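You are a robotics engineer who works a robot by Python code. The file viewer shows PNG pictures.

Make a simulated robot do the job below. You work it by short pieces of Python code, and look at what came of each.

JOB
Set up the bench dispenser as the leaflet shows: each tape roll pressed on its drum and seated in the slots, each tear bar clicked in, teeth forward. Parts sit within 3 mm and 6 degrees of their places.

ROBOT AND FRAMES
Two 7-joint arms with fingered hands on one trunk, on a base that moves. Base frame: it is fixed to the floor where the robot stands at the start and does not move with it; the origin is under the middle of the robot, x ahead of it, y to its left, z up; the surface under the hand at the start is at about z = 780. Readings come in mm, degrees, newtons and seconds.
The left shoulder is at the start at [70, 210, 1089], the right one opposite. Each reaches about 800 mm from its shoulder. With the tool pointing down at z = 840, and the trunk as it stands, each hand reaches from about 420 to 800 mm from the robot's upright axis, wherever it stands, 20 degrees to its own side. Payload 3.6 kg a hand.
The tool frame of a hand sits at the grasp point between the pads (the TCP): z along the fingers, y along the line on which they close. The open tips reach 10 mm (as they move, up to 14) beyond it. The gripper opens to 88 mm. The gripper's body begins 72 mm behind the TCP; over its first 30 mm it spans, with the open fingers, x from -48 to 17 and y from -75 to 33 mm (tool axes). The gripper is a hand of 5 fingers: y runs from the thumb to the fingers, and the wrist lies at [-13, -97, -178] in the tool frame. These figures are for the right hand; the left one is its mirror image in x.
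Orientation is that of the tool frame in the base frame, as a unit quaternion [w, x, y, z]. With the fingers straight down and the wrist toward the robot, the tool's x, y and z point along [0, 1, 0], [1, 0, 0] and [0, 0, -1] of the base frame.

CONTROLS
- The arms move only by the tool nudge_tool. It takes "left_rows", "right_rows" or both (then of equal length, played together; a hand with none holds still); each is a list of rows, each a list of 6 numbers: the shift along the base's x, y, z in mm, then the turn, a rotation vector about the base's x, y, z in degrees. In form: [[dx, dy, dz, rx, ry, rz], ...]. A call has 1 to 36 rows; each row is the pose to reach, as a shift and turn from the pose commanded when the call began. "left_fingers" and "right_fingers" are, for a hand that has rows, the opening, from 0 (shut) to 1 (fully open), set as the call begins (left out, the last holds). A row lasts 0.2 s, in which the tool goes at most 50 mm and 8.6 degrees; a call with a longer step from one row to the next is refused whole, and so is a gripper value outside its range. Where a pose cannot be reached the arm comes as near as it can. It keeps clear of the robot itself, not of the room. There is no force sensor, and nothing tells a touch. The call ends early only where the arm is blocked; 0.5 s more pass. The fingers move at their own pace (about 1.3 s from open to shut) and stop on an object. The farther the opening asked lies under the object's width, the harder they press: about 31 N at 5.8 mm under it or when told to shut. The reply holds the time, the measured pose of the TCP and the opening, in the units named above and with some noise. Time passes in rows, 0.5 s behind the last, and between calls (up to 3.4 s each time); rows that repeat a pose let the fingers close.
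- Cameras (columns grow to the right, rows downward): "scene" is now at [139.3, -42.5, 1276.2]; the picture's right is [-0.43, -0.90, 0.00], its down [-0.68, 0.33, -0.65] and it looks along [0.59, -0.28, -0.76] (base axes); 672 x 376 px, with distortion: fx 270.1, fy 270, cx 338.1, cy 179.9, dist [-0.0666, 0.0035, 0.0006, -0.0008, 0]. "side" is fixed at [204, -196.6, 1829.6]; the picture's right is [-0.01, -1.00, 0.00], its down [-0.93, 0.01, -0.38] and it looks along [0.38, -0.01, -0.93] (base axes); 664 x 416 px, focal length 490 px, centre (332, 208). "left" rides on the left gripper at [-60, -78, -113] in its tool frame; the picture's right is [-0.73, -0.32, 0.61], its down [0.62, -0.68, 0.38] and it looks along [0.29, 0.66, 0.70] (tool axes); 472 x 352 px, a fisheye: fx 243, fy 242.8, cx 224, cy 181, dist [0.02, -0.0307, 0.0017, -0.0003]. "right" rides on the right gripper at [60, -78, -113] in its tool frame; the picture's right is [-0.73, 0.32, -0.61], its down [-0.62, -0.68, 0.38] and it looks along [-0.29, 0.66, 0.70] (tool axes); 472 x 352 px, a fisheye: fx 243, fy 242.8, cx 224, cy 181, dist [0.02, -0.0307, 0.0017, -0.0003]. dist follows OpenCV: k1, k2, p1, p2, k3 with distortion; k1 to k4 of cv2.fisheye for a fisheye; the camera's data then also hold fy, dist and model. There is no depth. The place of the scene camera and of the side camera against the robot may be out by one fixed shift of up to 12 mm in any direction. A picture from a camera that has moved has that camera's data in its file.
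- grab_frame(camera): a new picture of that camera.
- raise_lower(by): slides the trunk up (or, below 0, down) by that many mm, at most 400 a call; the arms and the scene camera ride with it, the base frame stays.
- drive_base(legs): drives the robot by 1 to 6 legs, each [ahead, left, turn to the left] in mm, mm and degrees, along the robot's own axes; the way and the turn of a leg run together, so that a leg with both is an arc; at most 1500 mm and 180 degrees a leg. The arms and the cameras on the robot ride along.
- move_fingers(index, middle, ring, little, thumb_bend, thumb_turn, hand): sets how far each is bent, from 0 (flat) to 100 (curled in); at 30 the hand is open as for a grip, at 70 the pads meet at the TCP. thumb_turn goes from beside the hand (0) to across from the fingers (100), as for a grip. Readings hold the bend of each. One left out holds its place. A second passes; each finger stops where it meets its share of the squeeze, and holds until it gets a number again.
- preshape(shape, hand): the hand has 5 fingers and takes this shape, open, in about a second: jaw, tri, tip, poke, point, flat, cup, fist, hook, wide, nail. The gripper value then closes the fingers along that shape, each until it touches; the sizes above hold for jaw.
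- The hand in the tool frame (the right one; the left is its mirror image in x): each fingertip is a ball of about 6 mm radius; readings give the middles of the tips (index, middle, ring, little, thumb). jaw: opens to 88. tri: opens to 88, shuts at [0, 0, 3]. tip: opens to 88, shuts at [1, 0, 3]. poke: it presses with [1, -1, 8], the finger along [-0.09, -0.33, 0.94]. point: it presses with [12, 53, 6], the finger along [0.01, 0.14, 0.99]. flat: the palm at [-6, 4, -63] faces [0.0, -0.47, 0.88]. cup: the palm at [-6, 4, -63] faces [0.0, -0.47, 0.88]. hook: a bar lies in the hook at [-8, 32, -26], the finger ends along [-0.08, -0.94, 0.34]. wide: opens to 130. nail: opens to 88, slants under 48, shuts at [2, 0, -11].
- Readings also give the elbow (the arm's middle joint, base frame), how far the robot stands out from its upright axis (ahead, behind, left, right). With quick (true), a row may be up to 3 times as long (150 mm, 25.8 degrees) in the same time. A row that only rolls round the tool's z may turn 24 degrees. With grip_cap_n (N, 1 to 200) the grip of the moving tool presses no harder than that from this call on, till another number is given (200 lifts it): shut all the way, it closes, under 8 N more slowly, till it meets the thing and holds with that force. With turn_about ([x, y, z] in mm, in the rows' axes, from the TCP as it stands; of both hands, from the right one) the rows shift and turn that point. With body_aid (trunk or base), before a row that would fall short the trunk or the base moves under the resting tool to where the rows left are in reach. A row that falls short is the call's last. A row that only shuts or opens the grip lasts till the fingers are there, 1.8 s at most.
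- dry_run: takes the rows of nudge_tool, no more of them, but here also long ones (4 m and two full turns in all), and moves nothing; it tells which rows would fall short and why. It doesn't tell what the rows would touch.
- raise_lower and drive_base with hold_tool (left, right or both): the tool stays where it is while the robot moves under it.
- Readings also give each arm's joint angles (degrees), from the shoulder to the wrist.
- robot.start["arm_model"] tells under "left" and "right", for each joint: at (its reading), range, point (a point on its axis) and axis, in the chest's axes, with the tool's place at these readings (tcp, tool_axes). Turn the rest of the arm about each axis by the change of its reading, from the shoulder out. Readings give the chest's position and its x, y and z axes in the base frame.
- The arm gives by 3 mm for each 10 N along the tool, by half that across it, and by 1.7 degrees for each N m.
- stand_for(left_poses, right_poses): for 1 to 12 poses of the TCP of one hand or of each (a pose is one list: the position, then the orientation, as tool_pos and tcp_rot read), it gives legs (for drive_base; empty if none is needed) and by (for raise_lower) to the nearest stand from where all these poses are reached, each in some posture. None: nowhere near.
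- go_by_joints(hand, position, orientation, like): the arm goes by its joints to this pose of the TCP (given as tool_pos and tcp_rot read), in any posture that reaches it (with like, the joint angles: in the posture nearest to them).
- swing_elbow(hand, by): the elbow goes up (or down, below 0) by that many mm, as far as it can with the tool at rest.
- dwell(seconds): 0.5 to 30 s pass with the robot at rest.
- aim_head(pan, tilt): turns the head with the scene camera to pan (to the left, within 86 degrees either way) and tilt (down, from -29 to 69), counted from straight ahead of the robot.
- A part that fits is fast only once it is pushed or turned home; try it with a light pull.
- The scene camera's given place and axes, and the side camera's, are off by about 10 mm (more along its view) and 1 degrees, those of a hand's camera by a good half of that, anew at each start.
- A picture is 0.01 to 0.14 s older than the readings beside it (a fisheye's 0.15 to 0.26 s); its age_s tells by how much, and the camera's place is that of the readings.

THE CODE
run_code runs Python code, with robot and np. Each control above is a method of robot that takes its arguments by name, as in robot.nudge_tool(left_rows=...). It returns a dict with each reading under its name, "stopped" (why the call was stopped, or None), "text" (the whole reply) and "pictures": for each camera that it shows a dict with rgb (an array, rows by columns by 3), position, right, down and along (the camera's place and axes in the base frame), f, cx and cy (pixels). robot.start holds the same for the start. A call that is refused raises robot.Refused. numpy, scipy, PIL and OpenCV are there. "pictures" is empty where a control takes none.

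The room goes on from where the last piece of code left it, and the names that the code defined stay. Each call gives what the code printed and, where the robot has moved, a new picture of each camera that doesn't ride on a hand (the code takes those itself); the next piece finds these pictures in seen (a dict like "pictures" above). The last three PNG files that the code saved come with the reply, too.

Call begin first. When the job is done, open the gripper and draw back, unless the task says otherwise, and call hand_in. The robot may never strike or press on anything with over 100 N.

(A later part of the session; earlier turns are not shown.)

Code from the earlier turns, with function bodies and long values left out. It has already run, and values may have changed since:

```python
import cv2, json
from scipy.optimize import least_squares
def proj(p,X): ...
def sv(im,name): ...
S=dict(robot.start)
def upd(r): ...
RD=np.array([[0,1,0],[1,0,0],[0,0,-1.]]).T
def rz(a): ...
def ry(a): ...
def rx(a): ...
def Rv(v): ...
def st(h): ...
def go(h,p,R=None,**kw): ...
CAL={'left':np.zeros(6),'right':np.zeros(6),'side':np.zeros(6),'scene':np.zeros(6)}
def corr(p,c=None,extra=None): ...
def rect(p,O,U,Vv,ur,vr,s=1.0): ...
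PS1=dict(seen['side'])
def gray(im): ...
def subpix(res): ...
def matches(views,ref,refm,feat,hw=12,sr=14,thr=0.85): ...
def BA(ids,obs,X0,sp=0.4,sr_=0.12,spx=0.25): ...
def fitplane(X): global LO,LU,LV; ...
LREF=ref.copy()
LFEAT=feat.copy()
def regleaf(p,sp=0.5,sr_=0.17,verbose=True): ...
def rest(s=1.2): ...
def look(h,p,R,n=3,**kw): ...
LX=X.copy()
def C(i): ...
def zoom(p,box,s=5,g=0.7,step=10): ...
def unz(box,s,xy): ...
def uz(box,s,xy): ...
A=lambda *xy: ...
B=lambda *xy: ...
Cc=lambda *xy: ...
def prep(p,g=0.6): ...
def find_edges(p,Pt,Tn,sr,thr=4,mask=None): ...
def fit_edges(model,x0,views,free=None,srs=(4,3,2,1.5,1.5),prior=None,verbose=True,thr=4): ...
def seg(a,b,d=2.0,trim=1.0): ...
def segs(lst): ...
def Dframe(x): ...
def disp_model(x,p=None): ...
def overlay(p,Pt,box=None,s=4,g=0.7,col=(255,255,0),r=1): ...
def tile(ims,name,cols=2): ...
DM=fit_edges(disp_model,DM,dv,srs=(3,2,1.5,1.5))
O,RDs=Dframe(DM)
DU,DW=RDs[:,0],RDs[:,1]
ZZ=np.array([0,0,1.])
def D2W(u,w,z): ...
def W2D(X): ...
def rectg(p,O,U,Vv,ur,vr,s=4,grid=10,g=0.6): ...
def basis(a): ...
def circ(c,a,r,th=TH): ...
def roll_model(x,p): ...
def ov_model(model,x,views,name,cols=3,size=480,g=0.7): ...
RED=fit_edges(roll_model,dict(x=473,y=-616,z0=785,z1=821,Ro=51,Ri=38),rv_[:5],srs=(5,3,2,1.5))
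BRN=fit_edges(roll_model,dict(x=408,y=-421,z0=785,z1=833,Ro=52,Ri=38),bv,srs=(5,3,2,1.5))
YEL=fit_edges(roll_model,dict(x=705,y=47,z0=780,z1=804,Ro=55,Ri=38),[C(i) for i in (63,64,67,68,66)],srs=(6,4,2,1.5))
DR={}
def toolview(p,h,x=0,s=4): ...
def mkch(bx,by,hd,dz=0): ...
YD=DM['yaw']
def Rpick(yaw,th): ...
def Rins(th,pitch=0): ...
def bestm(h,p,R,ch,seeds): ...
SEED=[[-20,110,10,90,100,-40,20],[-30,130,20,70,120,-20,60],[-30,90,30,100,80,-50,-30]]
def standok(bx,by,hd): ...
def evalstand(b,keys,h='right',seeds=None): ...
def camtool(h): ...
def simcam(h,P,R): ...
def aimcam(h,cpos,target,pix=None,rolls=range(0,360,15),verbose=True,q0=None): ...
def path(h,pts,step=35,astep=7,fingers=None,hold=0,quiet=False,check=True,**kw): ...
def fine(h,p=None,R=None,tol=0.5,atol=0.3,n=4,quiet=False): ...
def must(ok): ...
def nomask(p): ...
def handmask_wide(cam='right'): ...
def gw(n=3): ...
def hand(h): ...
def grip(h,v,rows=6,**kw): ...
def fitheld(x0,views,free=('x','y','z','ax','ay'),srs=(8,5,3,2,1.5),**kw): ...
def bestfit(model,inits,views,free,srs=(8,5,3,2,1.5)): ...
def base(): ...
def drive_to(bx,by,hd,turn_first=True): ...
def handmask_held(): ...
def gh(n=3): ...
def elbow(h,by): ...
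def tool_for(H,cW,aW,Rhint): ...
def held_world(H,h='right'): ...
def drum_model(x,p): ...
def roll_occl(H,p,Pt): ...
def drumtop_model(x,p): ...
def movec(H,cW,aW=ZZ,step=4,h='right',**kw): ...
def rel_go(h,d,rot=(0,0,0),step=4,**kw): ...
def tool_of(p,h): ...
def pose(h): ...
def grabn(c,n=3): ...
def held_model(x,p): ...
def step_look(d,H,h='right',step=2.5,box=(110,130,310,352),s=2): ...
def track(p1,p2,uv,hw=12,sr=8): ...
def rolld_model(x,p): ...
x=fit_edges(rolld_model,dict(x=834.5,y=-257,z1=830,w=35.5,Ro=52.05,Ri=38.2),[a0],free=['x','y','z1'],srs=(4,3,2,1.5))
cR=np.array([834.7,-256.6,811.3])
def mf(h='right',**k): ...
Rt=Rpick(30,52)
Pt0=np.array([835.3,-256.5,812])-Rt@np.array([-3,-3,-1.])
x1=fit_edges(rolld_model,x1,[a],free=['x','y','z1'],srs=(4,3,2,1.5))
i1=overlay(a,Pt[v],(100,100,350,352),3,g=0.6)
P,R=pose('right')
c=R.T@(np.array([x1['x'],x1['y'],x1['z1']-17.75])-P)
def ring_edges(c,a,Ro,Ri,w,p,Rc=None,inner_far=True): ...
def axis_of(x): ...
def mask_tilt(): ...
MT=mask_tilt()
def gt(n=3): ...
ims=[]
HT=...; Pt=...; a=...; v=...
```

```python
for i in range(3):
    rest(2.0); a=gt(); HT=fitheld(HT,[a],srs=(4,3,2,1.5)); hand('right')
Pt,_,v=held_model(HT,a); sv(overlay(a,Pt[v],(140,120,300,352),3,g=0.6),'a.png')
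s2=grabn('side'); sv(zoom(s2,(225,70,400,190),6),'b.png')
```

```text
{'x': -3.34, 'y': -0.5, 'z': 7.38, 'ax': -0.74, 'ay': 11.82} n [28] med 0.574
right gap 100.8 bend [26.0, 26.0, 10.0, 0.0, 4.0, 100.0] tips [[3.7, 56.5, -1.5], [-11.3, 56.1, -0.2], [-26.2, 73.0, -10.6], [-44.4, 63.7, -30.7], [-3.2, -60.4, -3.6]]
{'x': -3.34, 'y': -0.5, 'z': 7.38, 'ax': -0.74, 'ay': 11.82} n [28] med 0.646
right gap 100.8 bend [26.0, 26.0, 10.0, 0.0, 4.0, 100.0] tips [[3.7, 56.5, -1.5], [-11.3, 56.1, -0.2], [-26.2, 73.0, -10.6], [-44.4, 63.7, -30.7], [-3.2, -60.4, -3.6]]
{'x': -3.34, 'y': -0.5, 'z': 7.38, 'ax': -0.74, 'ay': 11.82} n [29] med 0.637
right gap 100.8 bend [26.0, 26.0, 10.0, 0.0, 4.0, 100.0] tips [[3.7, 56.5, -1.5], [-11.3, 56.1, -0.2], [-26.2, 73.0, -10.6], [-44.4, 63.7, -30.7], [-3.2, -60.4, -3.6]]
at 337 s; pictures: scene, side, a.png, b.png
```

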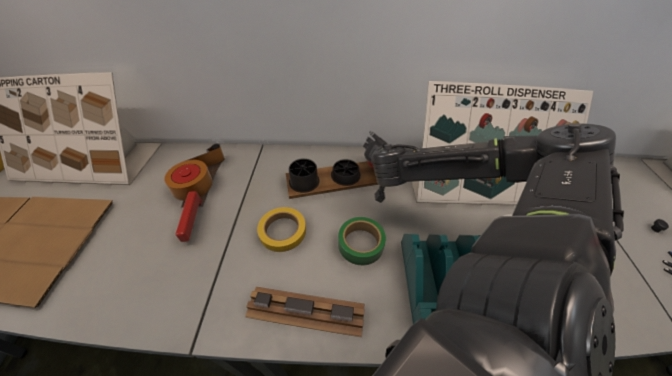

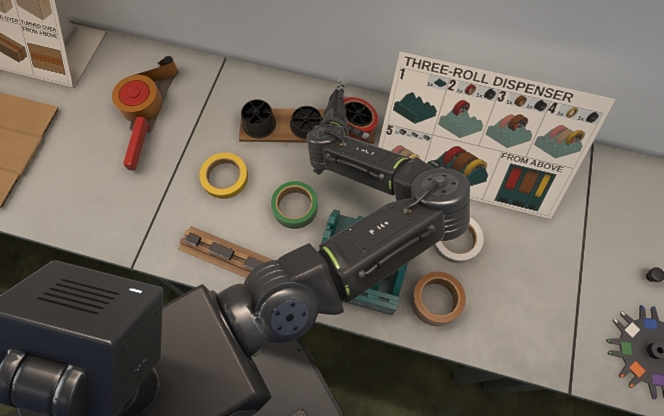

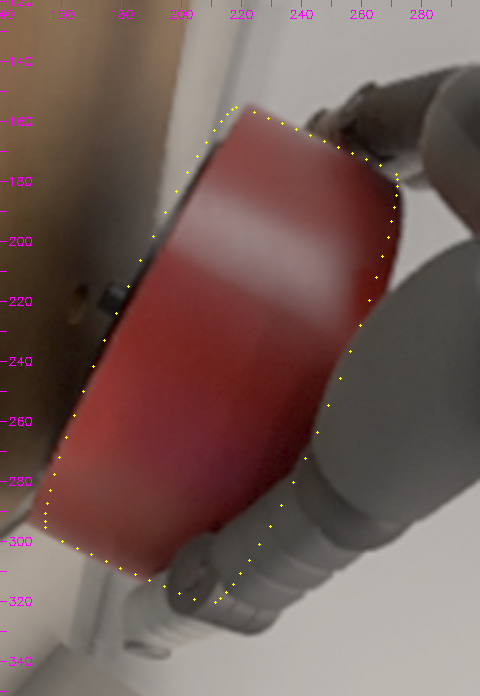

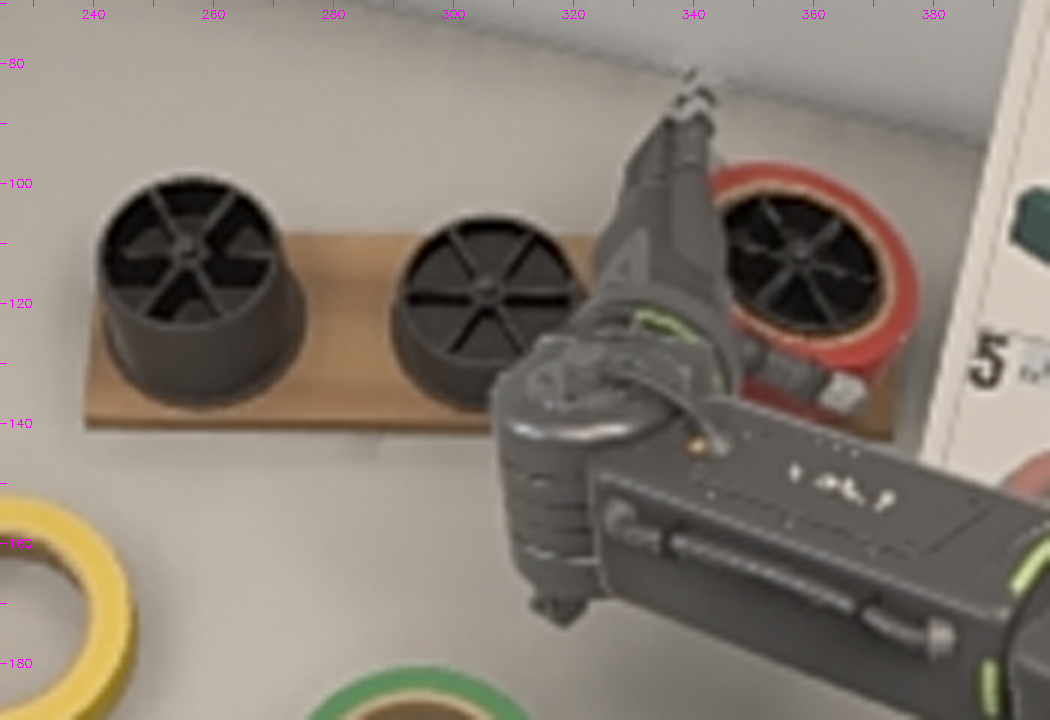

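```python
def calib_fixed(p,models,c0,srs=(5,3,2,1.5,1.5),useleaf=True,sp=15,sr_=2):
    c=np.array(c0,float)
    for sr in srs:
        q=corr(p,c); D=[]
        for model,x in models:
            Pt,Tn,v=model(x,q); E,n,ok=find_edges(q,Pt,Tn,sr); ok&=v; D.append((Pt[ok],E[ok],n[ok]))
        Pt,E,n=[np.vstack([d[i] for d in D]) for i in range(3)]
        ob=matches([q],LREF,None,LFEAT,sr=12,thr=0.75) if useleaf else []
        js=[o[1] for o in ob]; UV=np.array([o[2] for o in ob]).reshape(-1,2)
        def f(c):
            q=corr(p,c); return np.r_[((proj(q,Pt)-E)*n).sum(1),2*(proj(q,LX[js])-UV).ravel(),c/np.array([sp]*3+[sr_]*3)*0.3]
        r=least_squares(f,c,loss='cauchy',f_scale=0.5); c=r.x
    print('cal',c,'n',len(E),len(js),'med',np.median(np.abs(r.fun))); return c
qs=corr(PS1,np.zeros(6))
# coarse start from a few hand-picked points
pts=[(D2W(0,0,DM['h0']),(311,288)),(np.array([RED['x'],RED['y'],816]),(527,266.5)),(np.array([YEL['x'],YEL['y'],804]),(223.5,172.5)),(np.array([BRN['x'],BRN['y'],828]),(440.5,296)),(np.array([851,-21.5,843]),(255,111)),(np.array([835,-257,831]),(353,118))]
r=least_squares(lambda c:np.r_[np.concatenate([proj(corr(PS1,c),X_)-uv for X_,uv in pts]),c/np.array([15]*3+[2]*3)],np.zeros(6)); print(r.x,r.fun)
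GRN=fit_edges(roll_model,dict(x=628,y=-114,z0=780,z1=816,Ro=52,Ri=38.2),[C(i) for i in(53,54,55,65,67,68)],srs=(8,5,3,2,1.5))
CAL['side']=calib_fixed(PS1,[(disp_model,DM),(roll_model,RED),(roll_model,BRN),(roll_model,YEL),(roll_model,GRN),(drum_model,DR['brown']),(drum_model,DR['red'])],r.x,srs=(3,2,1.5,1.5))
def gs(hold='right',n=3):
    p=grabn('side',n); p['holder']=pose(hold); return corr(p)
s2=gs(); a=gt()
HT=bestfit(held_model,[dict(HT,ay=ay,x=xx) for ay in(15,20,25) for xx in(-4,0)],[a,s2],('x','y','z','ax','ay'),srs=(5,3,2,1.5)); print(*held_world(HT))
Pt,_,v=held_model(HT,a); P2,_,v2=held_model(HT,s2); tile([overlay(a,Pt[v],(140,120,300,352),3,g=0.6),overlay(s2,P2[v2],(310,70,400,160),7)],'a.png')
```

```text
[-11.17 -10.03  -4.66  -0.63   0.48  -0.13] [-0.67 -0.93  0.36 -0.96 -0.61  0.69 -0.29  0.71 -0.15 -0.1   1.36  0.61 -0.74 -0.67 -0.31 -0.31  0.24 -0.06]
{'x': 628.35, 'y': -116.42, 'z0': 780.79, 'z1': 814.65, 'Ro': 51.79, 'Ri': 37.88} n [213, 209, 200, 119, 187, 108] med 0.226
cal [ 1.2   4.32 -4.29  0.04 -0.06 -0.19] n 1474 116 med 0.15591371359530476
165.1 {'x': 0.71, 'y': -0.95, 'z': 7.9, 'ax': 2.09, 'ay': 23.99}
160.1 {'x': 2.18, 'y': -1.17, 'z': 8.11, 'ax': -0.37, 'ay': 20.96}
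[ 839.11 -259.65  827.41] [ 0.23 -0.34  0.91]
at 337 s; pictures: a.png
```

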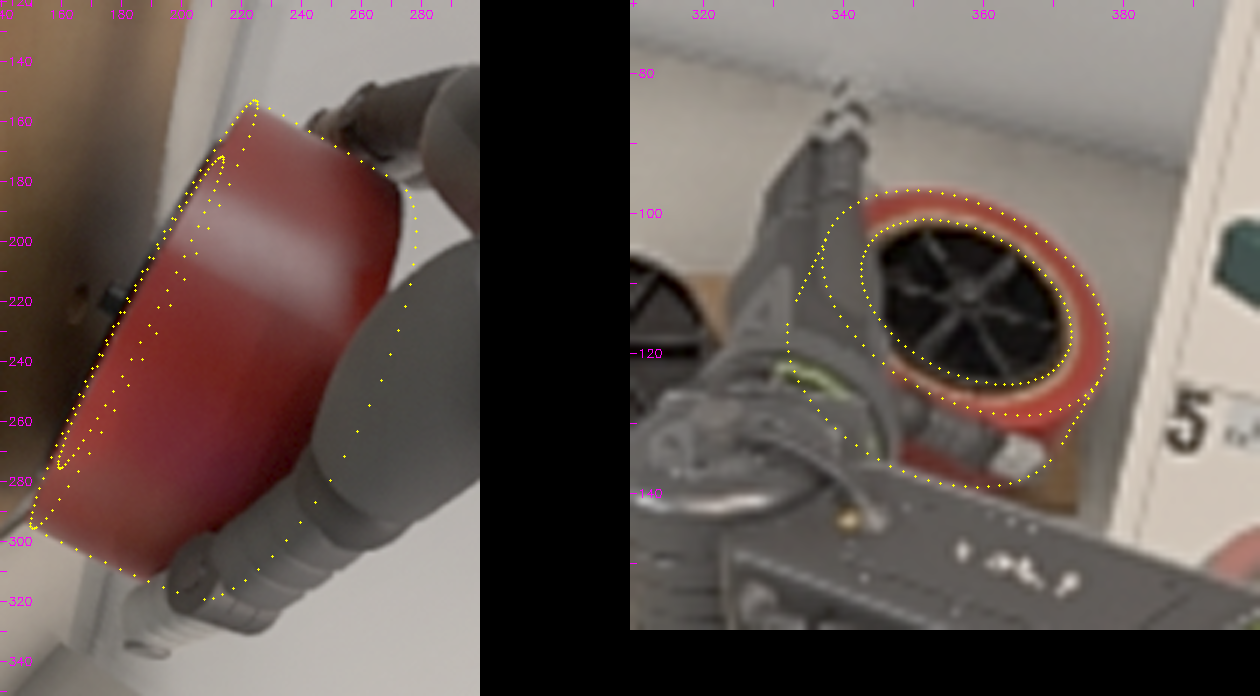

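```python
def rollmask(p,col):
    f=cv2.GaussianBlur(p['rgb'].astype(np.float32),(0,0),0.6)+6; r,g,b=f[...,0],f[...,1],f[...,2]
    return r,g,b
def fitT(H,views,wide=True):
    inits=[dict(H,ay=H['ay']+d,x=H['x']+dx) for d,dx in(((0,0),(4,1),(-4,-1),(8,2),(-8,-2),(14,3)) if wide else ((0,0),))]
    return bestfit(held_model,inits,views,('x','y','z','ax','ay'),srs=(6,4,3,2,1.5))
def theta(H):
    a=axis_of(H); return np.degrees(np.arctan2(-a[0],-a[2])),np.degrees(np.arcsin(a[1]))
HT=fitT(dict(HT,x=-1,y=-0.5,z=7.5,ax=-0.7,ay=19),[a]); print(theta(HT),*held_world(HT))
ims=[]; Pt,_,v=held_model(HT,a); ims.append(overlay(a,Pt[v],(130,120,300,352),3,g=0.6))
mf(index=70,middle=70,thumb_bend=70); rest(1.0); hand('right')
a=gt(); HT=fitT(HT,[a]); print(theta(HT),*held_world(HT)); Pt,_,v=held_model(HT,a); ims.append(overlay(a,Pt[v],(130,120,300,352),3,g=0.6))
must(rel_go('right',(0,0,6),step=3)); rest(2.0); hand('right')
a=gt(); HT=fitT(HT,[a]); print(theta(HT),*held_world(HT)); Pt,_,v=held_model(HT,a); ims.append(overlay(a,Pt[v],(130,120,300,352),3,g=0.6))
tile(ims,'a.png',3)
```

```text
41.9 {'x': 0.1, 'y': -1.02, 'z': 8.32, 'ax': -1.37, 'ay': 18.63}
41.9 {'x': 0.09, 'y': -1.02, 'z': 8.32, 'ax': -1.37, 'ay': 18.62}
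(np.float64(70.52618788490585), np.float64(-1.4610913582310983)) [ 839.39 -260.3   827.63] [ 0.14 -0.29  0.95]
right gap 96.8 bend [31.0, 28.0, 10.0, 0.0, 12.0, 100.0] tips [[4.6, 50.7, -0.3], [-10.0, 53.0, 2.5], [-26.2, 73.0, -10.6], [-44.4, 63.7, -30.7], [-5.1, -60.4, -3.7]]
right gap 96.7 bend [32.0, 29.0, 10.0, 0.0, 2.0, 100.0] tips [[3.9, 49.6, 0.7], [-10.2, 52.1, 1.7], [-26.2, 73.0, -10.6], [-44.4, 63.7, -30.7], [-4.8, -60.2, -4.2]]
41.1 {'x': -0.44, 'y': -4.6, 'z': 9.72, 'ax': -0.7, 'ay': 17.72}
41.1 {'x': -0.44, 'y': -4.6, 'z': 9.72, 'ax': -0.7, 'ay': 17.71}
(np.float64(69.61462403960002), np.float64(-0.8051860608047455)) [ 837.   -263.3   827.27] [ 0.14 -0.27  0.95]
right pos [ 837.73 -254.16  837.95] err [ 0.36 -0.07 -0.07] rerr [ 0.14  0.39 -0.45] gap 96.7 J [-44.  84.  18. 113.   8. -63.  35.] t 339.7
right gap 96.7 bend [32.0, 29.0, 10.0, 0.0, 2.0, 100.0] tips [[3.9, 49.6, 0.7], [-10.2, 51.4, 2.1], [-26.2, 73.0, -10.6], [-44.4, 63.7, -30.7], [-4.8, -60.2, -4.2]]
42.0 {'x': 0.43, 'y': -4.59, 'z': 9.6, 'ax': -1.04, 'ay': 19.74}
42.0 {'x': 0.43, 'y': -4.59, 'z': 9.6, 'ax': -1.04, 'ay': 19.74}
(np.float64(71.64338150811682), np.float64(-1.128374638410699)) [ 837.61 -262.74  832.15] [ 0.15 -0.3   0.94]
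at 342 s; pictures: scene, side, a.png
```

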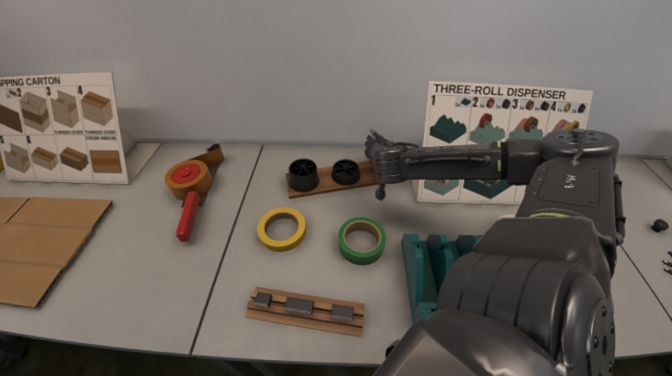

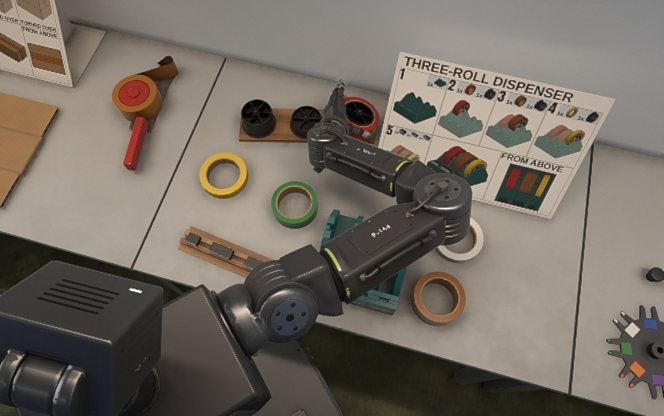

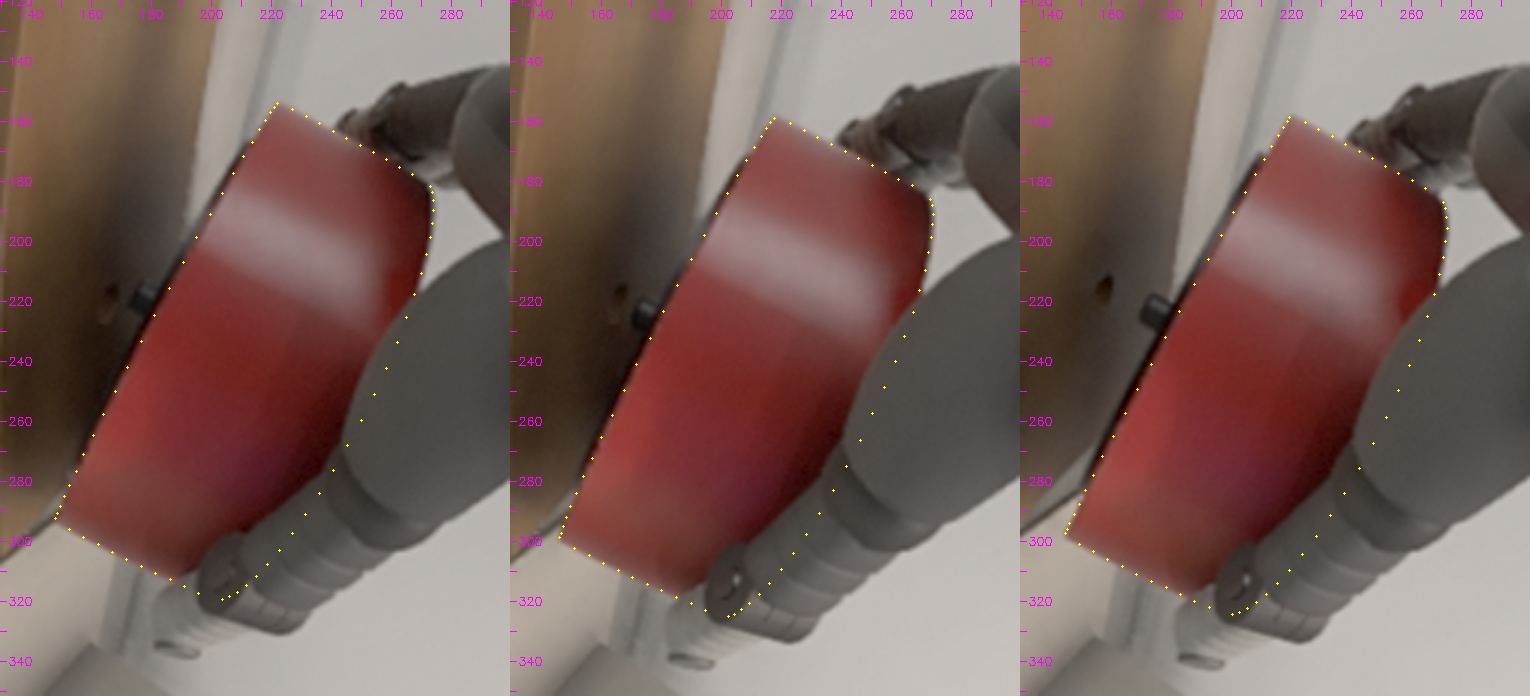

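```python
def chkT(H,wide=False,show=True):
    a=gt(); H=fitT(H,[a],wide) if wide else fitheld(H,[a],srs=(5,3,2,1.5),verbose=False)
    print('  held',np.array([H['x'],H['y'],H['z']]),'theta',np.array(theta(H)),'world',*held_world(H),'gap',S['right_finger_gap'])
    Pt,_,v=held_model(H,a); ims.append(overlay(a,Pt[v],(130,120,300,352),2,g=0.6)); return H,a
ims=[]
for i in range(2):
    rest(2.5); HT,a=chkT(HT,i==1)
tile(ims,'a.png',3)
```

```text
held [ 0.45 -4.61  9.59] theta [71.66 -1.13] world [ 837.59 -262.74  832.15] [ 0.15 -0.3   0.94] gap 96.7
42.1 {'x': 0.48, 'y': -4.59, 'z': 9.59, 'ax': -1.0, 'ay': 19.79}
42.1 {'x': 0.48, 'y': -4.59, 'z': 9.59, 'ax': -1.0, 'ay': 19.79}
  held [ 0.48 -4.59  9.59] theta [71.69 -1.09] world [ 837.59 -262.71  832.13] [ 0.16 -0.3   0.94] gap 96.7
at 347 s; pictures: scene, side, a.png
```

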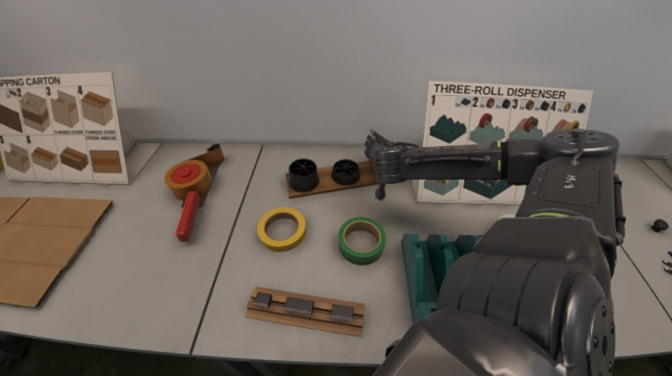

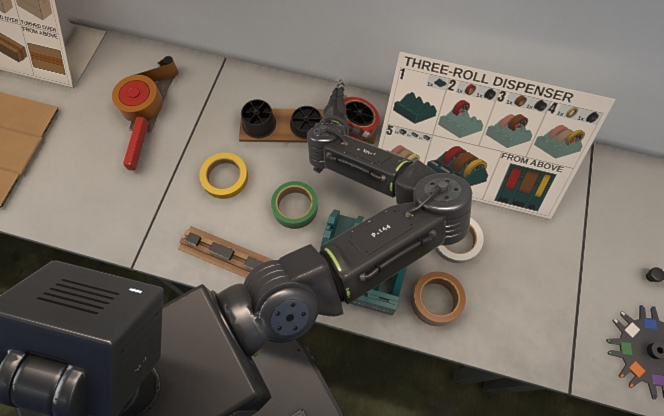

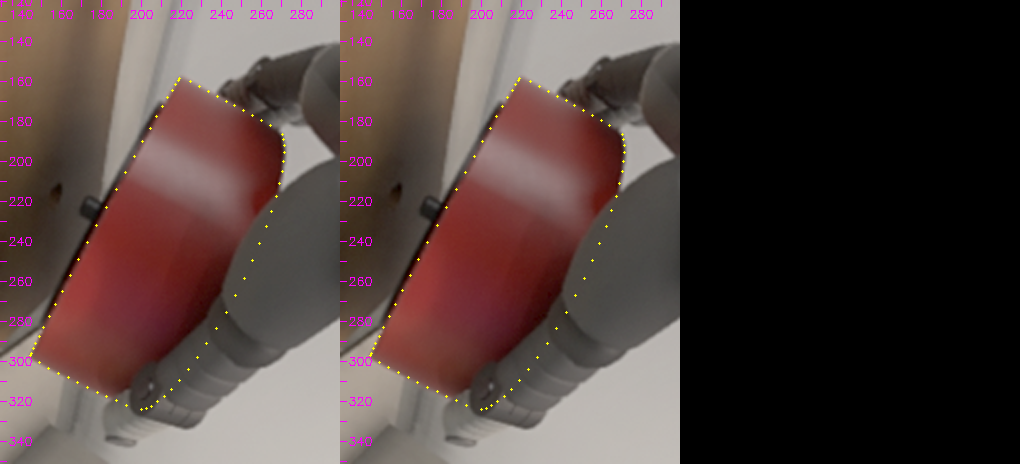

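```python
ims=[]
must(rel_go('right',(0,10,35),step=6))
must(go('right',(790,-185,900),Rpick(20,25),step=12,astep=4)); rest(); HT,a=chkT(HT)
must(go('right',(750,-150,965),Rpick(15,-10),step=14,astep=4)); rest(); HT,a=chkT(HT)
tile(ims,'a.png',3)
def ins_pose(H,u,z,pitch=0,w=125.3):
    return tool_for(H,D2W(u,w,z),DU,rz(YD)@ry(pitch)@rx(90-theta(H)[0])@RD)
for b_ in [(0,0,0,0),(60,80,-5,0),(120,80,-5,0),(120,80,-5,80),(100,120,-16,0),(100,120,-16,80),(60,60,-16,40)]:
    ch=mkch(*b_); print(b_,np.round(standok(*b_[:3])),[[round(bestm('right',*ins_pose(HT,u,z,pt),ch,SEED)[0]) for u,z in((35,854),(35,950),(153,854))] for pt in(0,-10)], 'brn',round(bestm('right',(408,-421,810),rz(-16)@RD,ch,SEED)[0]))
```

```text
right pos [ 837.72 -244.28  871.81] err [ 0.35 -0.2  -1.21] rerr [ 0.08  0.39 -0.45] gap 96.7 J [-42.  81.  24. 116.  13. -66.  27.] t 348.5
right pos [ 789.5  -185.22  899.66] err [-0.5  -0.22 -0.34] rerr [ 0.12  0.51 -0.32] gap 96.6 J [-33.  78.  31. 123.  40. -77.  32.] t 350.8
  held [-0.15 -4.64 10.25] theta [70.73 -0.9 ] world [ 786.8  -190.89  890.91] [ 0.23 -0.68  0.69] gap 96.6
right pos [ 749.86 -148.41  965.53] err [-0.14  1.59  0.53] rerr [0.09 0.25 0.1 ] gap 96.2 J [-39.  70.  55. 123.  72. -75.  35.] t 354.4
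  held [-2.01 -5.17 10.63] theta [67.31  0.29] world [ 744.94 -149.85  954.71] [ 0.26 -0.94  0.22] gap 96.2
(0, 0, 0, 0) [402. 254.] [[14, 21, 29], [14, 21, 25]] brn 19
(60, 80, -5, 0) [368. 180.] [[23, 24, 33], [20, 17, 28]] brn 25
(120, 80, -5, 0) [311. 120.] [[13, 12, 23], [8, 5, 19]] brn 18
(120, 80, -5, 80) [311. 120.] [[14, 12, 29], [15, 7, 25]] brn 26
(100, 120, -16, 0) [342. 118.] [[13, 25, 23], [14, 21, 26]] brn 32
(100, 120, -16, 80) [342. 118.] [[2, 17, 10], [2, 18, 10]] brn 39
(60, 60, -16, 40) [362. 156.] [[2, 12, 11], [2, 8, 8]] brn 17
at 356 s; pictures: scene, side, a.png
```

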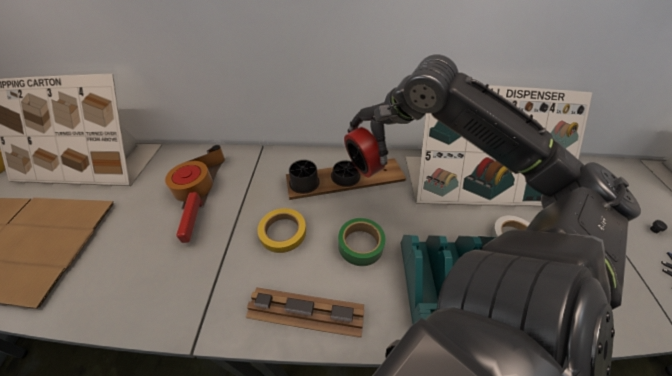

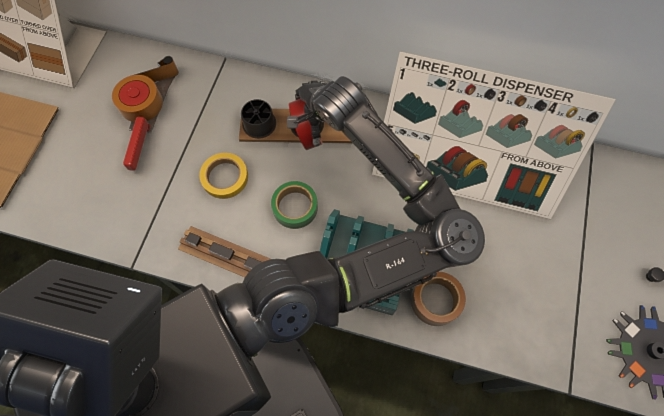

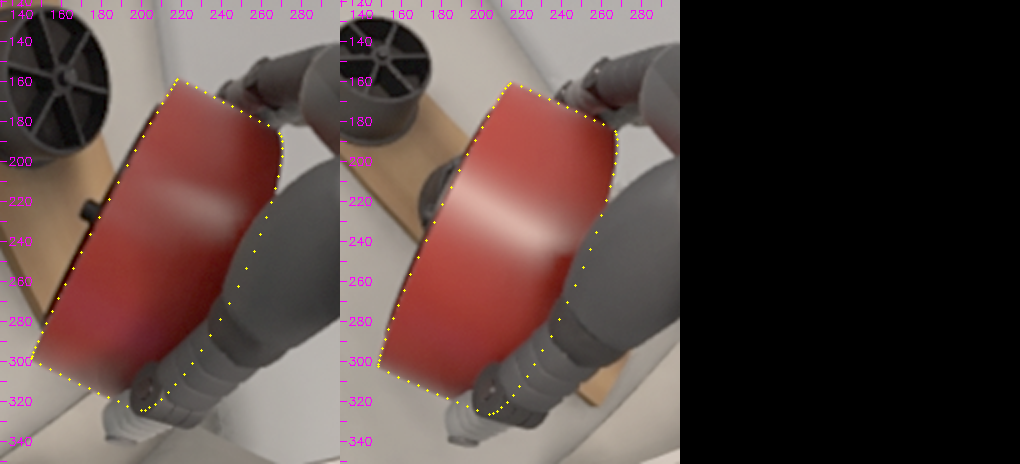

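```python
ims=[]
r=drive_to(60,90,-5,turn_first=False); st('right'); HT,a=chkT(HT); print(S['chest position'])
P,R=ins_pose(HT,35,965)
must(go('right',P,R,step=15,astep=4)); rest(); HT,a=chkT(HT)
upd(robot.aim_head(pan=-30,tilt=48))
Pt,_,v=held_model(HT,a); sv(overlay(a,np.vstack([Pt[v],disp_model(DM)[0]]),(0,60,320,352),3,g=0.6),'a.png')
```

```text
stopped None [61.2 86.6 -5.1] ['stands out: [509.0, 267.0, 547.0, 572.0]']
right pos [ 430.95 -389.63  964.94] err [0. 0. 0.] rerr [0. 0. 0.] gap 95.8 J [-39.  70.  55. 123.  72. -75.  35.] t 359.8
  held [-2.47 -4.91 10.68] theta [66.53  0.49] world [ 426.11 -388.44  954.01] [-0.33 -0.92  0.23] gap 95.8
[63.9, 80.7, 1115.0]
right pos [ 542.78 -224.98  979.53] err [ 0.08 -0.01  3.75] rerr [-0.2 -0.1  0.1] gap 95.5 J [-46. 106.  46. 122.  73. -46.  74.] t 363.4
  held [-3.82 -5.08 10.67] theta [63.55  0.24] world [ 537.95 -223.    968.01] [-0.28 -0.96  0.06] gap 95.5
at 366 s; pictures: scene, side, a.png
```

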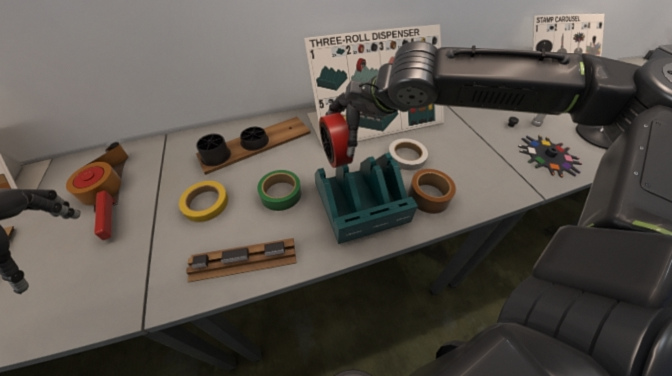

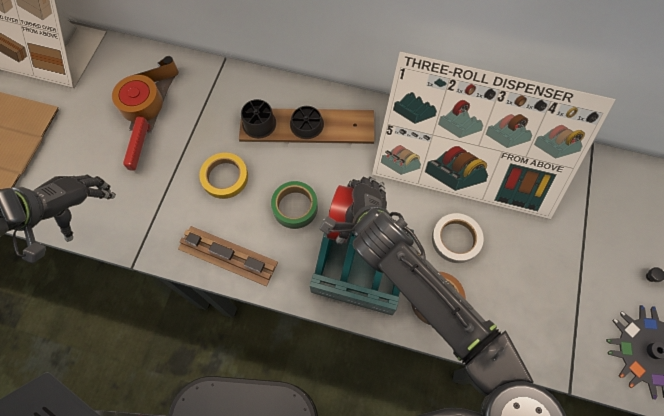

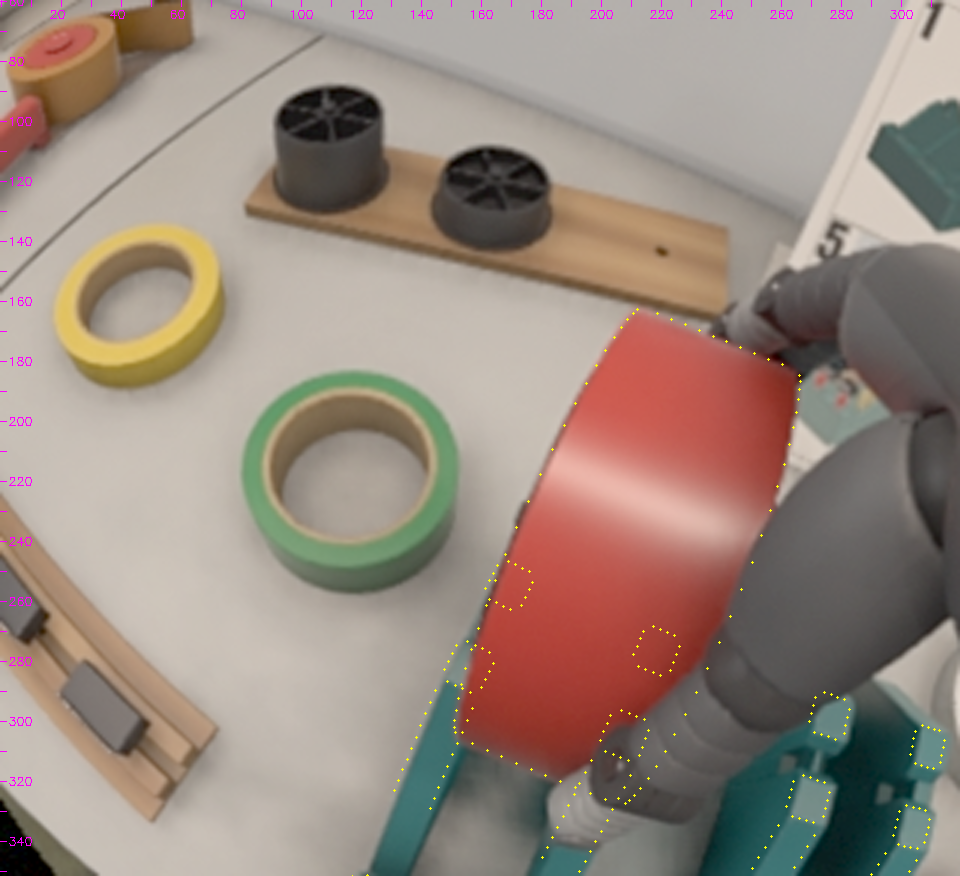

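```python
def handpts(h,P,R):
    s=1 if h=='right' else -1
    pts=dict(idx=(5*s,56,2),lit=(-40*s,54,-12),thumb=(0,-57,2),palmL=(-48*s,20,-65),cam=(62*s,-80,-118),wrist=(-13*s,-97,-178))
    return {k:P+R@np.array(v,float) for k,v in pts.items()}
for cp in [D2W(30,-70,930),D2W(30,-100,900)]:
    o=aimcam('left',cp,D2W(35,125,870),pix=(340,140),verbose=False)
    for m,P,R,q in o[:6]: print(round(m),np.round(q),{k:tuple(np.round(W2D(v)).astype(int).tolist()) for k,v in handpts('left',P,R).items()})
    print()
print('right',{k:tuple(np.round(W2D(v)).astype(int).tolist()) for k,v in handpts('right',*ins_pose(HT,35,854)).items()},W2D(S['right_elbow']))
```

```text
4 [  8. -16. -67.  94. -54. -77. 128.] {'idx': (-39, 56, 826), 'lit': (-57, 25, 795), 'thumb': (52, -12, 825), 'palmL': (-59, -35, 818), 'cam': (28, -80, 941), 'wrist': (-11, -164, 910)}
4 [  7. -16. -64.  99. -58. -77.  94.] {'idx': (-60, 69, 869), 'lit': (-96, 43, 851), 'thumb': (7, -11, 826), 'palmL': (-95, -17, 873), 'cam': (32, -80, 941), 'wrist': (-29, -156, 934)}
3 [ 12. -16. -71.  90. -49. -78. 148.] {'idx': (-20, 50, 810), 'lit': (-28, 18, 777), 'thumb': (73, -11, 832), 'palmL': (-31, -41, 799), 'cam': (26, -81, 941), 'wrist': (3, -167, 902)}
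2 [ 16. -17. -75.  86. -45. -79. 167.] {'idx': (2, 46, 800), 'lit': (5, 14, 766), 'thumb': (91, -7, 845), 'palmL': (2, -45, 787), 'cam': (24, -81, 939), 'wrist': (18, -169, 898)}
2 [  9. -15. -67.  97. -55. -79. 112.] {'idx': (-52, 62, 846), 'lit': (-80, 33, 821), 'thumb': (29, -13, 823), 'palmL': (-81, -26, 843), 'cam': (30, -80, 942), 'wrist': (-21, -161, 921)}

10 [  4. -12. -69.  93. -67. -71. 130.] {'idx': (-48, 42, 830), 'lit': (-71, 18, 797), 'thumb': (39, -26, 804), 'palmL': (-72, -44, 809), 'cam': (29, -112, 910), 'wrist': (-17, -189, 871)}
9 [  7. -13. -72.  89. -64. -72. 148.] {'idx': (-32, 40, 811), 'lit': (-45, 14, 773), 'thumb': (61, -26, 809), 'palmL': (-47, -48, 785), 'cam': (27, -112, 909), 'wrist': (-5, -190, 860)}
9 [  4. -11. -68.  96. -69. -72. 113.] {'idx': (-58, 46, 852), 'lit': (-90, 22, 827), 'thumb': (17, -25, 805), 'palmL': (-90, -40, 838), 'cam': (31, -112, 910), 'wrist': (-26, -187, 883)}
8 [  5. -11. -68.  99. -70. -73.  97.] {'idx': (-62, 49, 876), 'lit': (-101, 27, 860), 'thumb': (-5, -24, 811), 'palmL': (-100, -36, 871), 'cam': (33, -112, 909), 'wrist': (-31, -185, 898)}
3 [ 14. -13. -80.  85. -56. -76. 169.] {'idx': (-11, 37, 796), 'lit': (-14, 11, 757), 'thumb': (81, -25, 819), 'palmL': (-17, -51, 769), 'cam': (25, -112, 908), 'wrist': (10, -192, 854)}

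right {'idx': (31, 186, 866), 'lit': (78, 184, 858), 'thumb': (35, 73, 863), 'palmL': (108, 150, 902), 'cam': (33, 50, 999), 'wrist': (127, 33, 1019)} [ 336.64 -163.67 1168.8 ]
at 366 s; pictures: none, as the robot has not moved
```

```python
for cp in [D2W(-150,40,990),D2W(-120,-10,990),D2W(-170,70,960)]:
    o=aimcam('left',cp,D2W(15,125,880),pix=(340,130),verbose=False)
    for m,P,R,q in o[:4]: print(round(m),np.round(q),{k:tuple(np.round(W2D(v)).astype(int).tolist()) for k,v in handpts('left',P,R).items()})
    print()
```

```text
45 [ 75.  22. -90.  93.  67. -35.  64.] {'idx': (-97, 162, 874), 'lit': (-140, 171, 858), 'thumb': (-128, 54, 871), 'palmL': (-186, 147, 895), 'cam': (-156, 37, 1004), 'wrist': (-253, 43, 1006)}
44 [ 78.  21. -91.  91.  66. -33.  52.] {'idx': (-90, 176, 894), 'lit': (-133, 193, 885), 'thumb': (-136, 75, 874), 'palmL': (-178, 168, 922), 'cam': (-155, 35, 1004), 'wrist': (-250, 52, 1018)}
44 [ 73.  24. -89.  95.  67. -37.  77.] {'idx': (-99, 144, 857), 'lit': (-141, 143, 835), 'thumb': (-116, 34, 873), 'palmL': (-187, 121, 872), 'cam': (-157, 39, 1004), 'wrist': (-254, 32, 996)}
43 [ 81.  20. -93.  89.  65. -30.  41.] {'idx': (-80, 185, 916), 'lit': (-121, 208, 915), 'thumb': (-142, 96, 882), 'palmL': (-166, 182, 951), 'cam': (-155, 33, 1003), 'wrist': (-244, 59, 1031)}

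36 [  96.   13. -102.  107.   20.  -43.   40.] {'idx': (-20, 136, 995), 'lit': (-41, 153, 1034), 'thumb': (-125, 109, 963), 'palmL': (-76, 110, 1064), 'cam': (-122, -24, 995), 'wrist': (-170, -27, 1080)}
36 [  92.   16. -100.  106.   22.  -45.   49.] {'idx': (-40, 148, 985), 'lit': (-69, 167, 1017), 'thumb': (-134, 101, 943), 'palmL': (-103, 124, 1049), 'cam': (-122, -24, 997), 'wrist': (-182, -20, 1074)}
36 [  97.   18. -111.  107.   25.  -42.   97.] {'idx': (-90, 154, 931), 'lit': (-135, 168, 936), 'thumb': (-134, 58, 890), 'palmL': (-170, 128, 971), 'cam': (-122, -19, 1002), 'wrist': (-212, -18, 1039)}
36 [  99.   16. -111.  107.   23.  -42.   86.] {'idx': (-76, 157, 952), 'lit': (-118, 175, 966), 'thumb': (-139, 75, 905), 'palmL': (-152, 134, 1000), 'cam': (-121, -21, 1001), 'wrist': (-204, -16, 1052)}

46 [ 63.  25. -85.  98. 103. -33. 116.] {'idx': (-50, 44, 833), 'lit': (-67, 2, 820), 'thumb': (-67, 8, 939), 'palmL': (-125, -9, 844), 'cam': (-184, 75, 964), 'wrist': (-251, 5, 951)}
46 [ 62.  24. -85.  95. 101. -35. 100.] {'idx': (-61, 64, 821), 'lit': (-83, 27, 801), 'thumb': (-76, 6, 917), 'palmL': (-141, 16, 826), 'cam': (-184, 75, 966), 'wrist': (-258, 16, 943)}
45 [ 61.  23. -84.  91. 100. -36.  85.] {'idx': (-70, 86, 815), 'lit': (-98, 58, 789), 'thumb': (-85, 9, 896), 'palmL': (-154, 47, 815), 'cam': (-183, 75, 968), 'wrist': (-264, 30, 939)}
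45 [ 62.  22. -83.  87.  99. -36.  70.] {'idx': (-78, 110, 815), 'lit': (-109, 92, 785), 'thumb': (-96, 18, 878), 'palmL': (-165, 80, 813), 'cam': (-182, 74, 970), 'wrist': (-269, 45, 938)}
at 366 s; pictures: none, as the robot has not moved
```

```python
o=aimcam('left',D2W(-150,40,990),D2W(15,125,880),pix=(340,130),verbose=False); m,PL,RL,q=o[3]
must(path('left',[(PL+ZZ*50,RL),(PL,RL)],step=30))
def gl(n=3):
    p=grabn('left',n); p['holder']=pose('right'); return corr(p)
def shifted(p,d):
    q=dict(p); q['position']=p['position']+d; return q
def disp_vis(H):
    def model(x,p):
        Pt,Tn,v=disp_model(x,p)
        if H is not None:
            Hs=dict(H,Ri=0); v=v&roll_occl(Hs,p,Pt)
        return Pt,Tn,v
    return model
def regdisp(p,H=None,DMx=None,srs=(3,2,1.5),verbose=True,sp=1.5):
    """shift of the camera that brings the dispenser model onto the picture"""
    DMx=DMx or DM; d=np.zeros(3); model=disp_vis(H)
    for sr in srs:
        q=shifted(p,d); Pt,Tn,v=model(DMx,p); E,n,ok=find_edges(q,Pt,Tn,sr); ok&=v
        r=least_squares(lambda d:np.r_[((proj(shifted(p,d),Pt[ok])-E[ok])*n[ok]).sum(1),d/sp],d,loss='cauchy',f_scale=0.5); d=r.x
    if verbose: print('  reg',p['cam'],d@RDs,'n',ok.sum(),'med',round(float(np.median(np.abs(r.fun))),2))
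    return d
def heldD(H,d=np.zeros(3)):
    c,a_=held_world(H); return W2D(c+d),np.degrees(np.arcsin(np.array([a_@DW,a_[2]])))
must(movec(HT,D2W(35,125.3,945),DU,step=6,astep=2)); rest()
ims=[]; HT,a=chkT(HT); b=gl()
dr=regdisp(a,HT); dl=regdisp(b,HT); print(heldD(HT),heldD(HT,dr))
HL=fitheld(HT,[b],srs=(4,3,2,1.5)); print(heldD(HL,dl))
Pt,_,v=held_model(HT,b); Pd,_,vd=disp_vis(HT)(DM,b); sv(overlay(b,np.vstack([Pt[v],Pd[vd]-dl]),(200,0,472,260),4,g=0.6),'a.png')
```

```text
left pos [597.31 -85.4  899.95] err [ 1.16 -1.79 -0.16] rerr [ 0.08 -0.2  -0.05] gap 87.5 J [  94.   17. -112.   90.   62.  -16.   58.] t 368.9
right pos [ 542.5  -225.95  954.31] err [ 0.66 -1.02  1.18] rerr [-0.03  0.11  0.06] gap 95.3 J [-50. 104.  44. 122.  68. -40.  76.] t 370.4
  held [-3.82 -5.08 10.67] theta [63.55  0.24] world [ 537.95 -223.18  943.05] [-0.28 -0.96 -0.  ] gap 95.3
  reg right [-0.87 -0.73  0.04] n 89 med 0.1
  reg left [-1.54 -0.64 -0.13] n 256 med 0.34
(array([ 36.64, 125.13, 943.05]), array([-0.12, -0.01])) (array([ 35.77, 124.4 , 943.09]), array([-0.12, -0.01]))
{'x': -5.34, 'y': -6.22, 'z': 11.02, 'ax': 2.99, 'ay': 8.61} n [72] med 0.268
(array([ 36.3 , 123.35, 941.93]), array([2.51, 3.01]))
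at 372 s; pictures: scene, side, a.png
```

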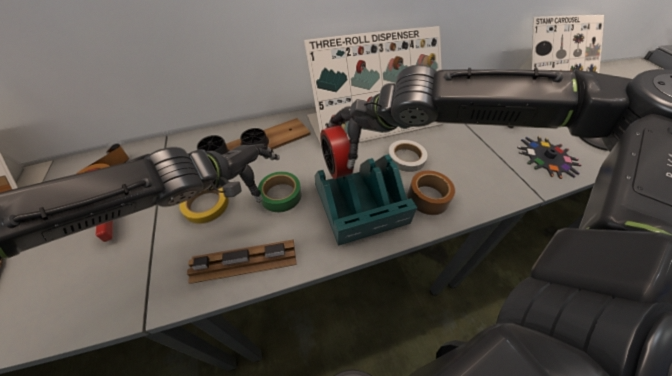

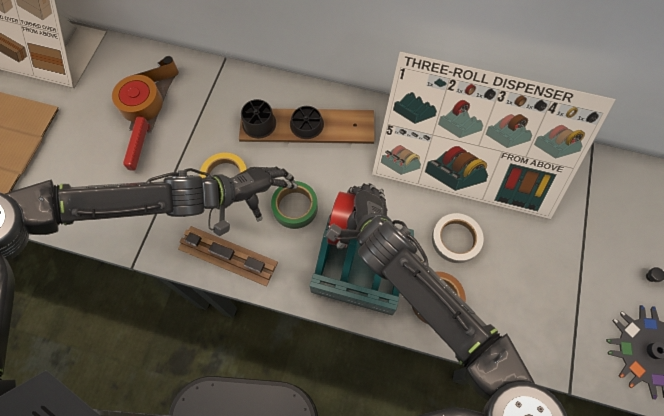

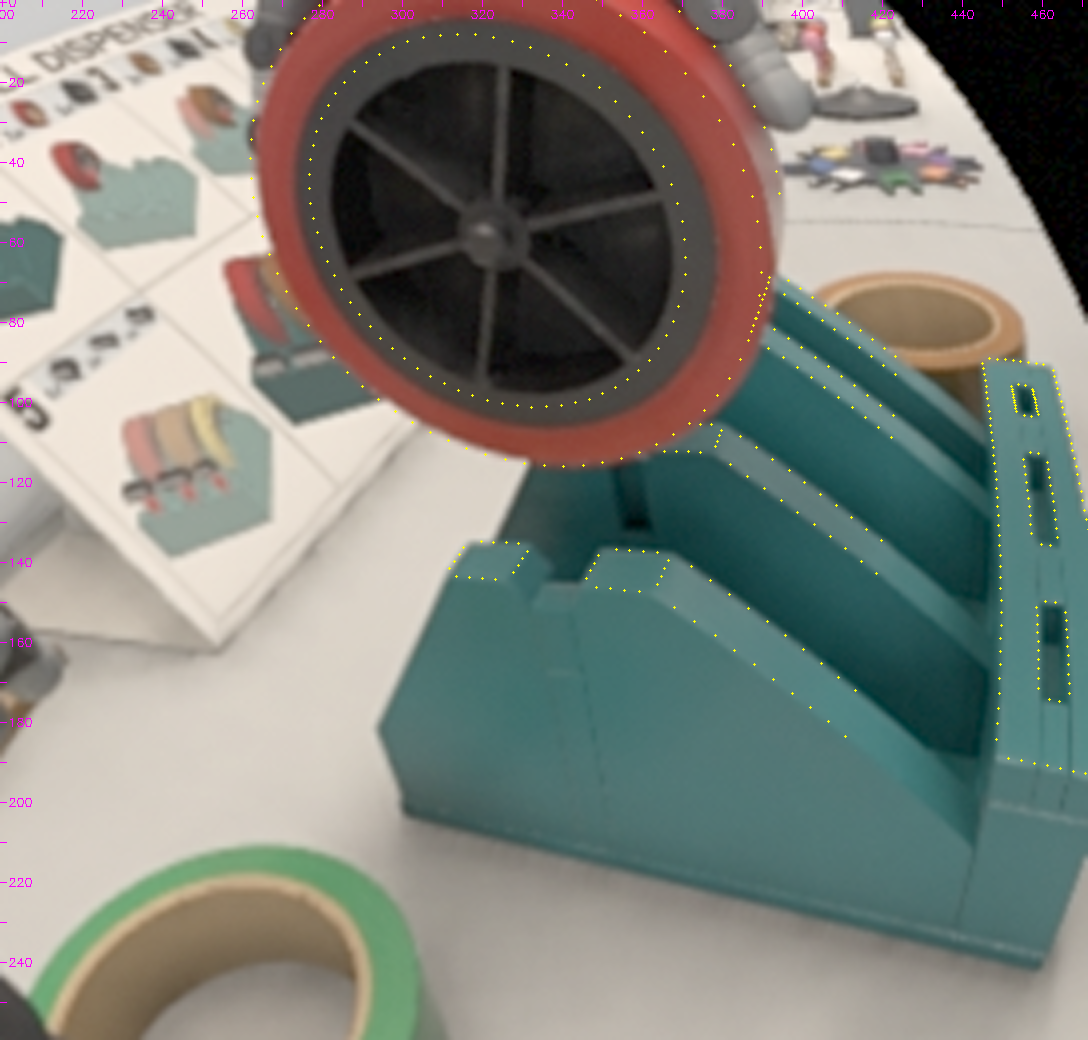

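```python
def irls(f,x,c=0.6,it=12,npri=0):
    x=np.array(x,float)
    for i in range(it):
        r=f(x); J=np.stack([(f(x+1e-3*e)-r)/1e-3 for e in np.eye(len(x))],1)
        w=1/(1+(r/c)**2)
        if npri: w[-npri:]=1
        d=-np.linalg.solve(J.T@(J*w[:,None])+1e-6*np.eye(len(x)),J.T@(w*r)); x=x+d
        if np.abs(d).max()<3e-3: break
    return x,f(x),J.T@(J*w[:,None])
def fit_edges(model,x0,views,free=None,srs=(4,3,2,1.5,1.5),prior=None,verbose=True,thr=4):
    x=dict(x0); free=free or list(x0)
    for sr in srs:
        D=[]
        for p in views:
            Pt,Tn,vis=model(x,p); E,n,ok=find_edges(p,Pt,Tn,sr,thr); ok&=vis; D.append((E[ok],n[ok],ok))
        def f(v):
            y=dict(x); y.update(zip(free,v)); r=[]
            for p,(E,n,ok) in zip(views,D): r.append(((proj(p,model(y,p)[0][ok])-E)*n).sum(1))
            r.append(np.array([(y[k]-x0[k])/(prior or {}).get(k,15) for k in free]))
            return np.concatenate(r)
        v,r,Hs=irls(f,[x[k] for k in free],c=max(0.5,sr/4),npri=len(free)); x.update(zip(free,map(float,v)))
    if verbose: print({k:round(x[k],2) for k in free},'n',[len(d[0]) for d in D],'med',round(float(np.median(np.abs(r))),3),'sd',np.sqrt(np.diag(np.linalg.inv(Hs)))*0.3)
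    return x
def regdisp(p,H=None,DMx=None,srs=(3,2,1.5),verbose=True,sp=1.5):
    DMx=DMx or DM; d=np.zeros(3); model=disp_vis(H)
    for sr in srs:
        q=shifted(p,d); Pt,Tn,v=model(DMx,p); E,n,ok=find_edges(q,Pt,Tn,sr); ok&=v
        d,r,_=irls(lambda d:np.r_[((proj(shifted(p,d),Pt[ok])-E[ok])*n[ok]).sum(1),d/sp],d,npri=3)
    if verbose: print('  reg',p['cam'],d@RDs,'n',ok.sum(),'med',round(float(np.median(np.abs(r))),2))
    return d
def asm_edges(c,a,x,p):
    Pt,Tn,v=ring_edges(c,a,x['Ro'],x['Ri'],x['w'],p,inner_far=not x.get('drum',False))
    if not x.get('drum'): return Pt,Tn,v
    h=(p['position']-c)@a; fl=h<0; face=abs(h)>x['w']/2+25
    if fl: v[72:144]=False
    P1,T1,_=circ(c-a*(x['w']/2+2),a,x.get('Rf',42)); P2,T2,_=circ(c-a*(x['w']/2+2),a,x.get('Rd',34))
    return np.vstack([Pt,P1,P2]),np.vstack([Tn,T1,T2]),np.r_[v,np.full(144,fl and face)]
def held_model(x,p):
    P,R=p.get('holder',p.get('tool')); return asm_edges(P+R@np.array([x['x'],x['y'],x['z']]),R@axis_of(x),x,p)
HT=fitheld(dict(HT,Rf=42,Rd=34),[a],srs=(4,3,2,1.5)); dr=regdisp(a,HT); dl=regdisp(b,HT); print(heldD(HT),heldD(HT,dr))
HL=fitheld(HT,[b],free=('x','y','z','ax','ay','Rf','Rd'),srs=(4,3,2,1.5)); print(heldD(HL,dl))
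HJ=fitheld(HL,[a,shifted(b,dl-dr)],free=('x','y','z','ax','ay','Rf','Rd','w','Ro'),srs=(3,2,1.5)); print(heldD(HJ,dr))
bs=shifted(b,dl-dr); Pt,_,v=held_model(HJ,bs); P2,_,v2=held_model(HJ,a); Pd,_,vd=disp_vis(HJ)(DM,a)
tile([overlay(bs,Pt[v],(250,0,410,170),4,g=0.6),overlay(a,np.vstack([P2[v2],Pd[vd]-dr]),(110,150,330,352),4,g=0.6)],'a.png')
```

```text
{'x': 24.7, 'y': -7.38, 'z': 26.45, 'ax': 0.8, 'ay': 7.39} n [36] med 0.327 sd [0.18 0.15 0.24 0.12 0.19]
  reg right [-0.88 -0.72  0.07] n 79 med 0.09
  reg left [-0.76 -0.65 -0.52] n 239 med 0.36
(array([  4.06, 123.03, 941.63]), array([0.33, 4.25])) (array([  3.17, 122.31, 941.7 ]), array([0.33, 4.25]))
{'x': 23.94, 'y': -6.95, 'z': 26.53, 'ax': 1.78, 'ay': 10.66, 'Rf': 42.07, 'Rd': 33.15} n [74] med 0.529 sd [0.2  0.08 0.08 0.16 0.3  0.1  0.09]
(array([  3.94, 122.8 , 940.7 ]), array([1.3 , 0.97]))
{'x': 23.46, 'y': -6.68, 'z': 26.29, 'ax': 0.67, 'ay': 9.54, 'Rf': 44.27, 'Rd': 33.26, 'w': 35.85, 'Ro': 52.19} n [12, 92] med 0.451 sd [0.11 0.08 0.06 0.11 0.13 0.09 0.08 0.18 0.07]
(array([  4.35, 123.  , 941.29]), array([0.2, 2.1]))
at 372 s; pictures: a.png
```

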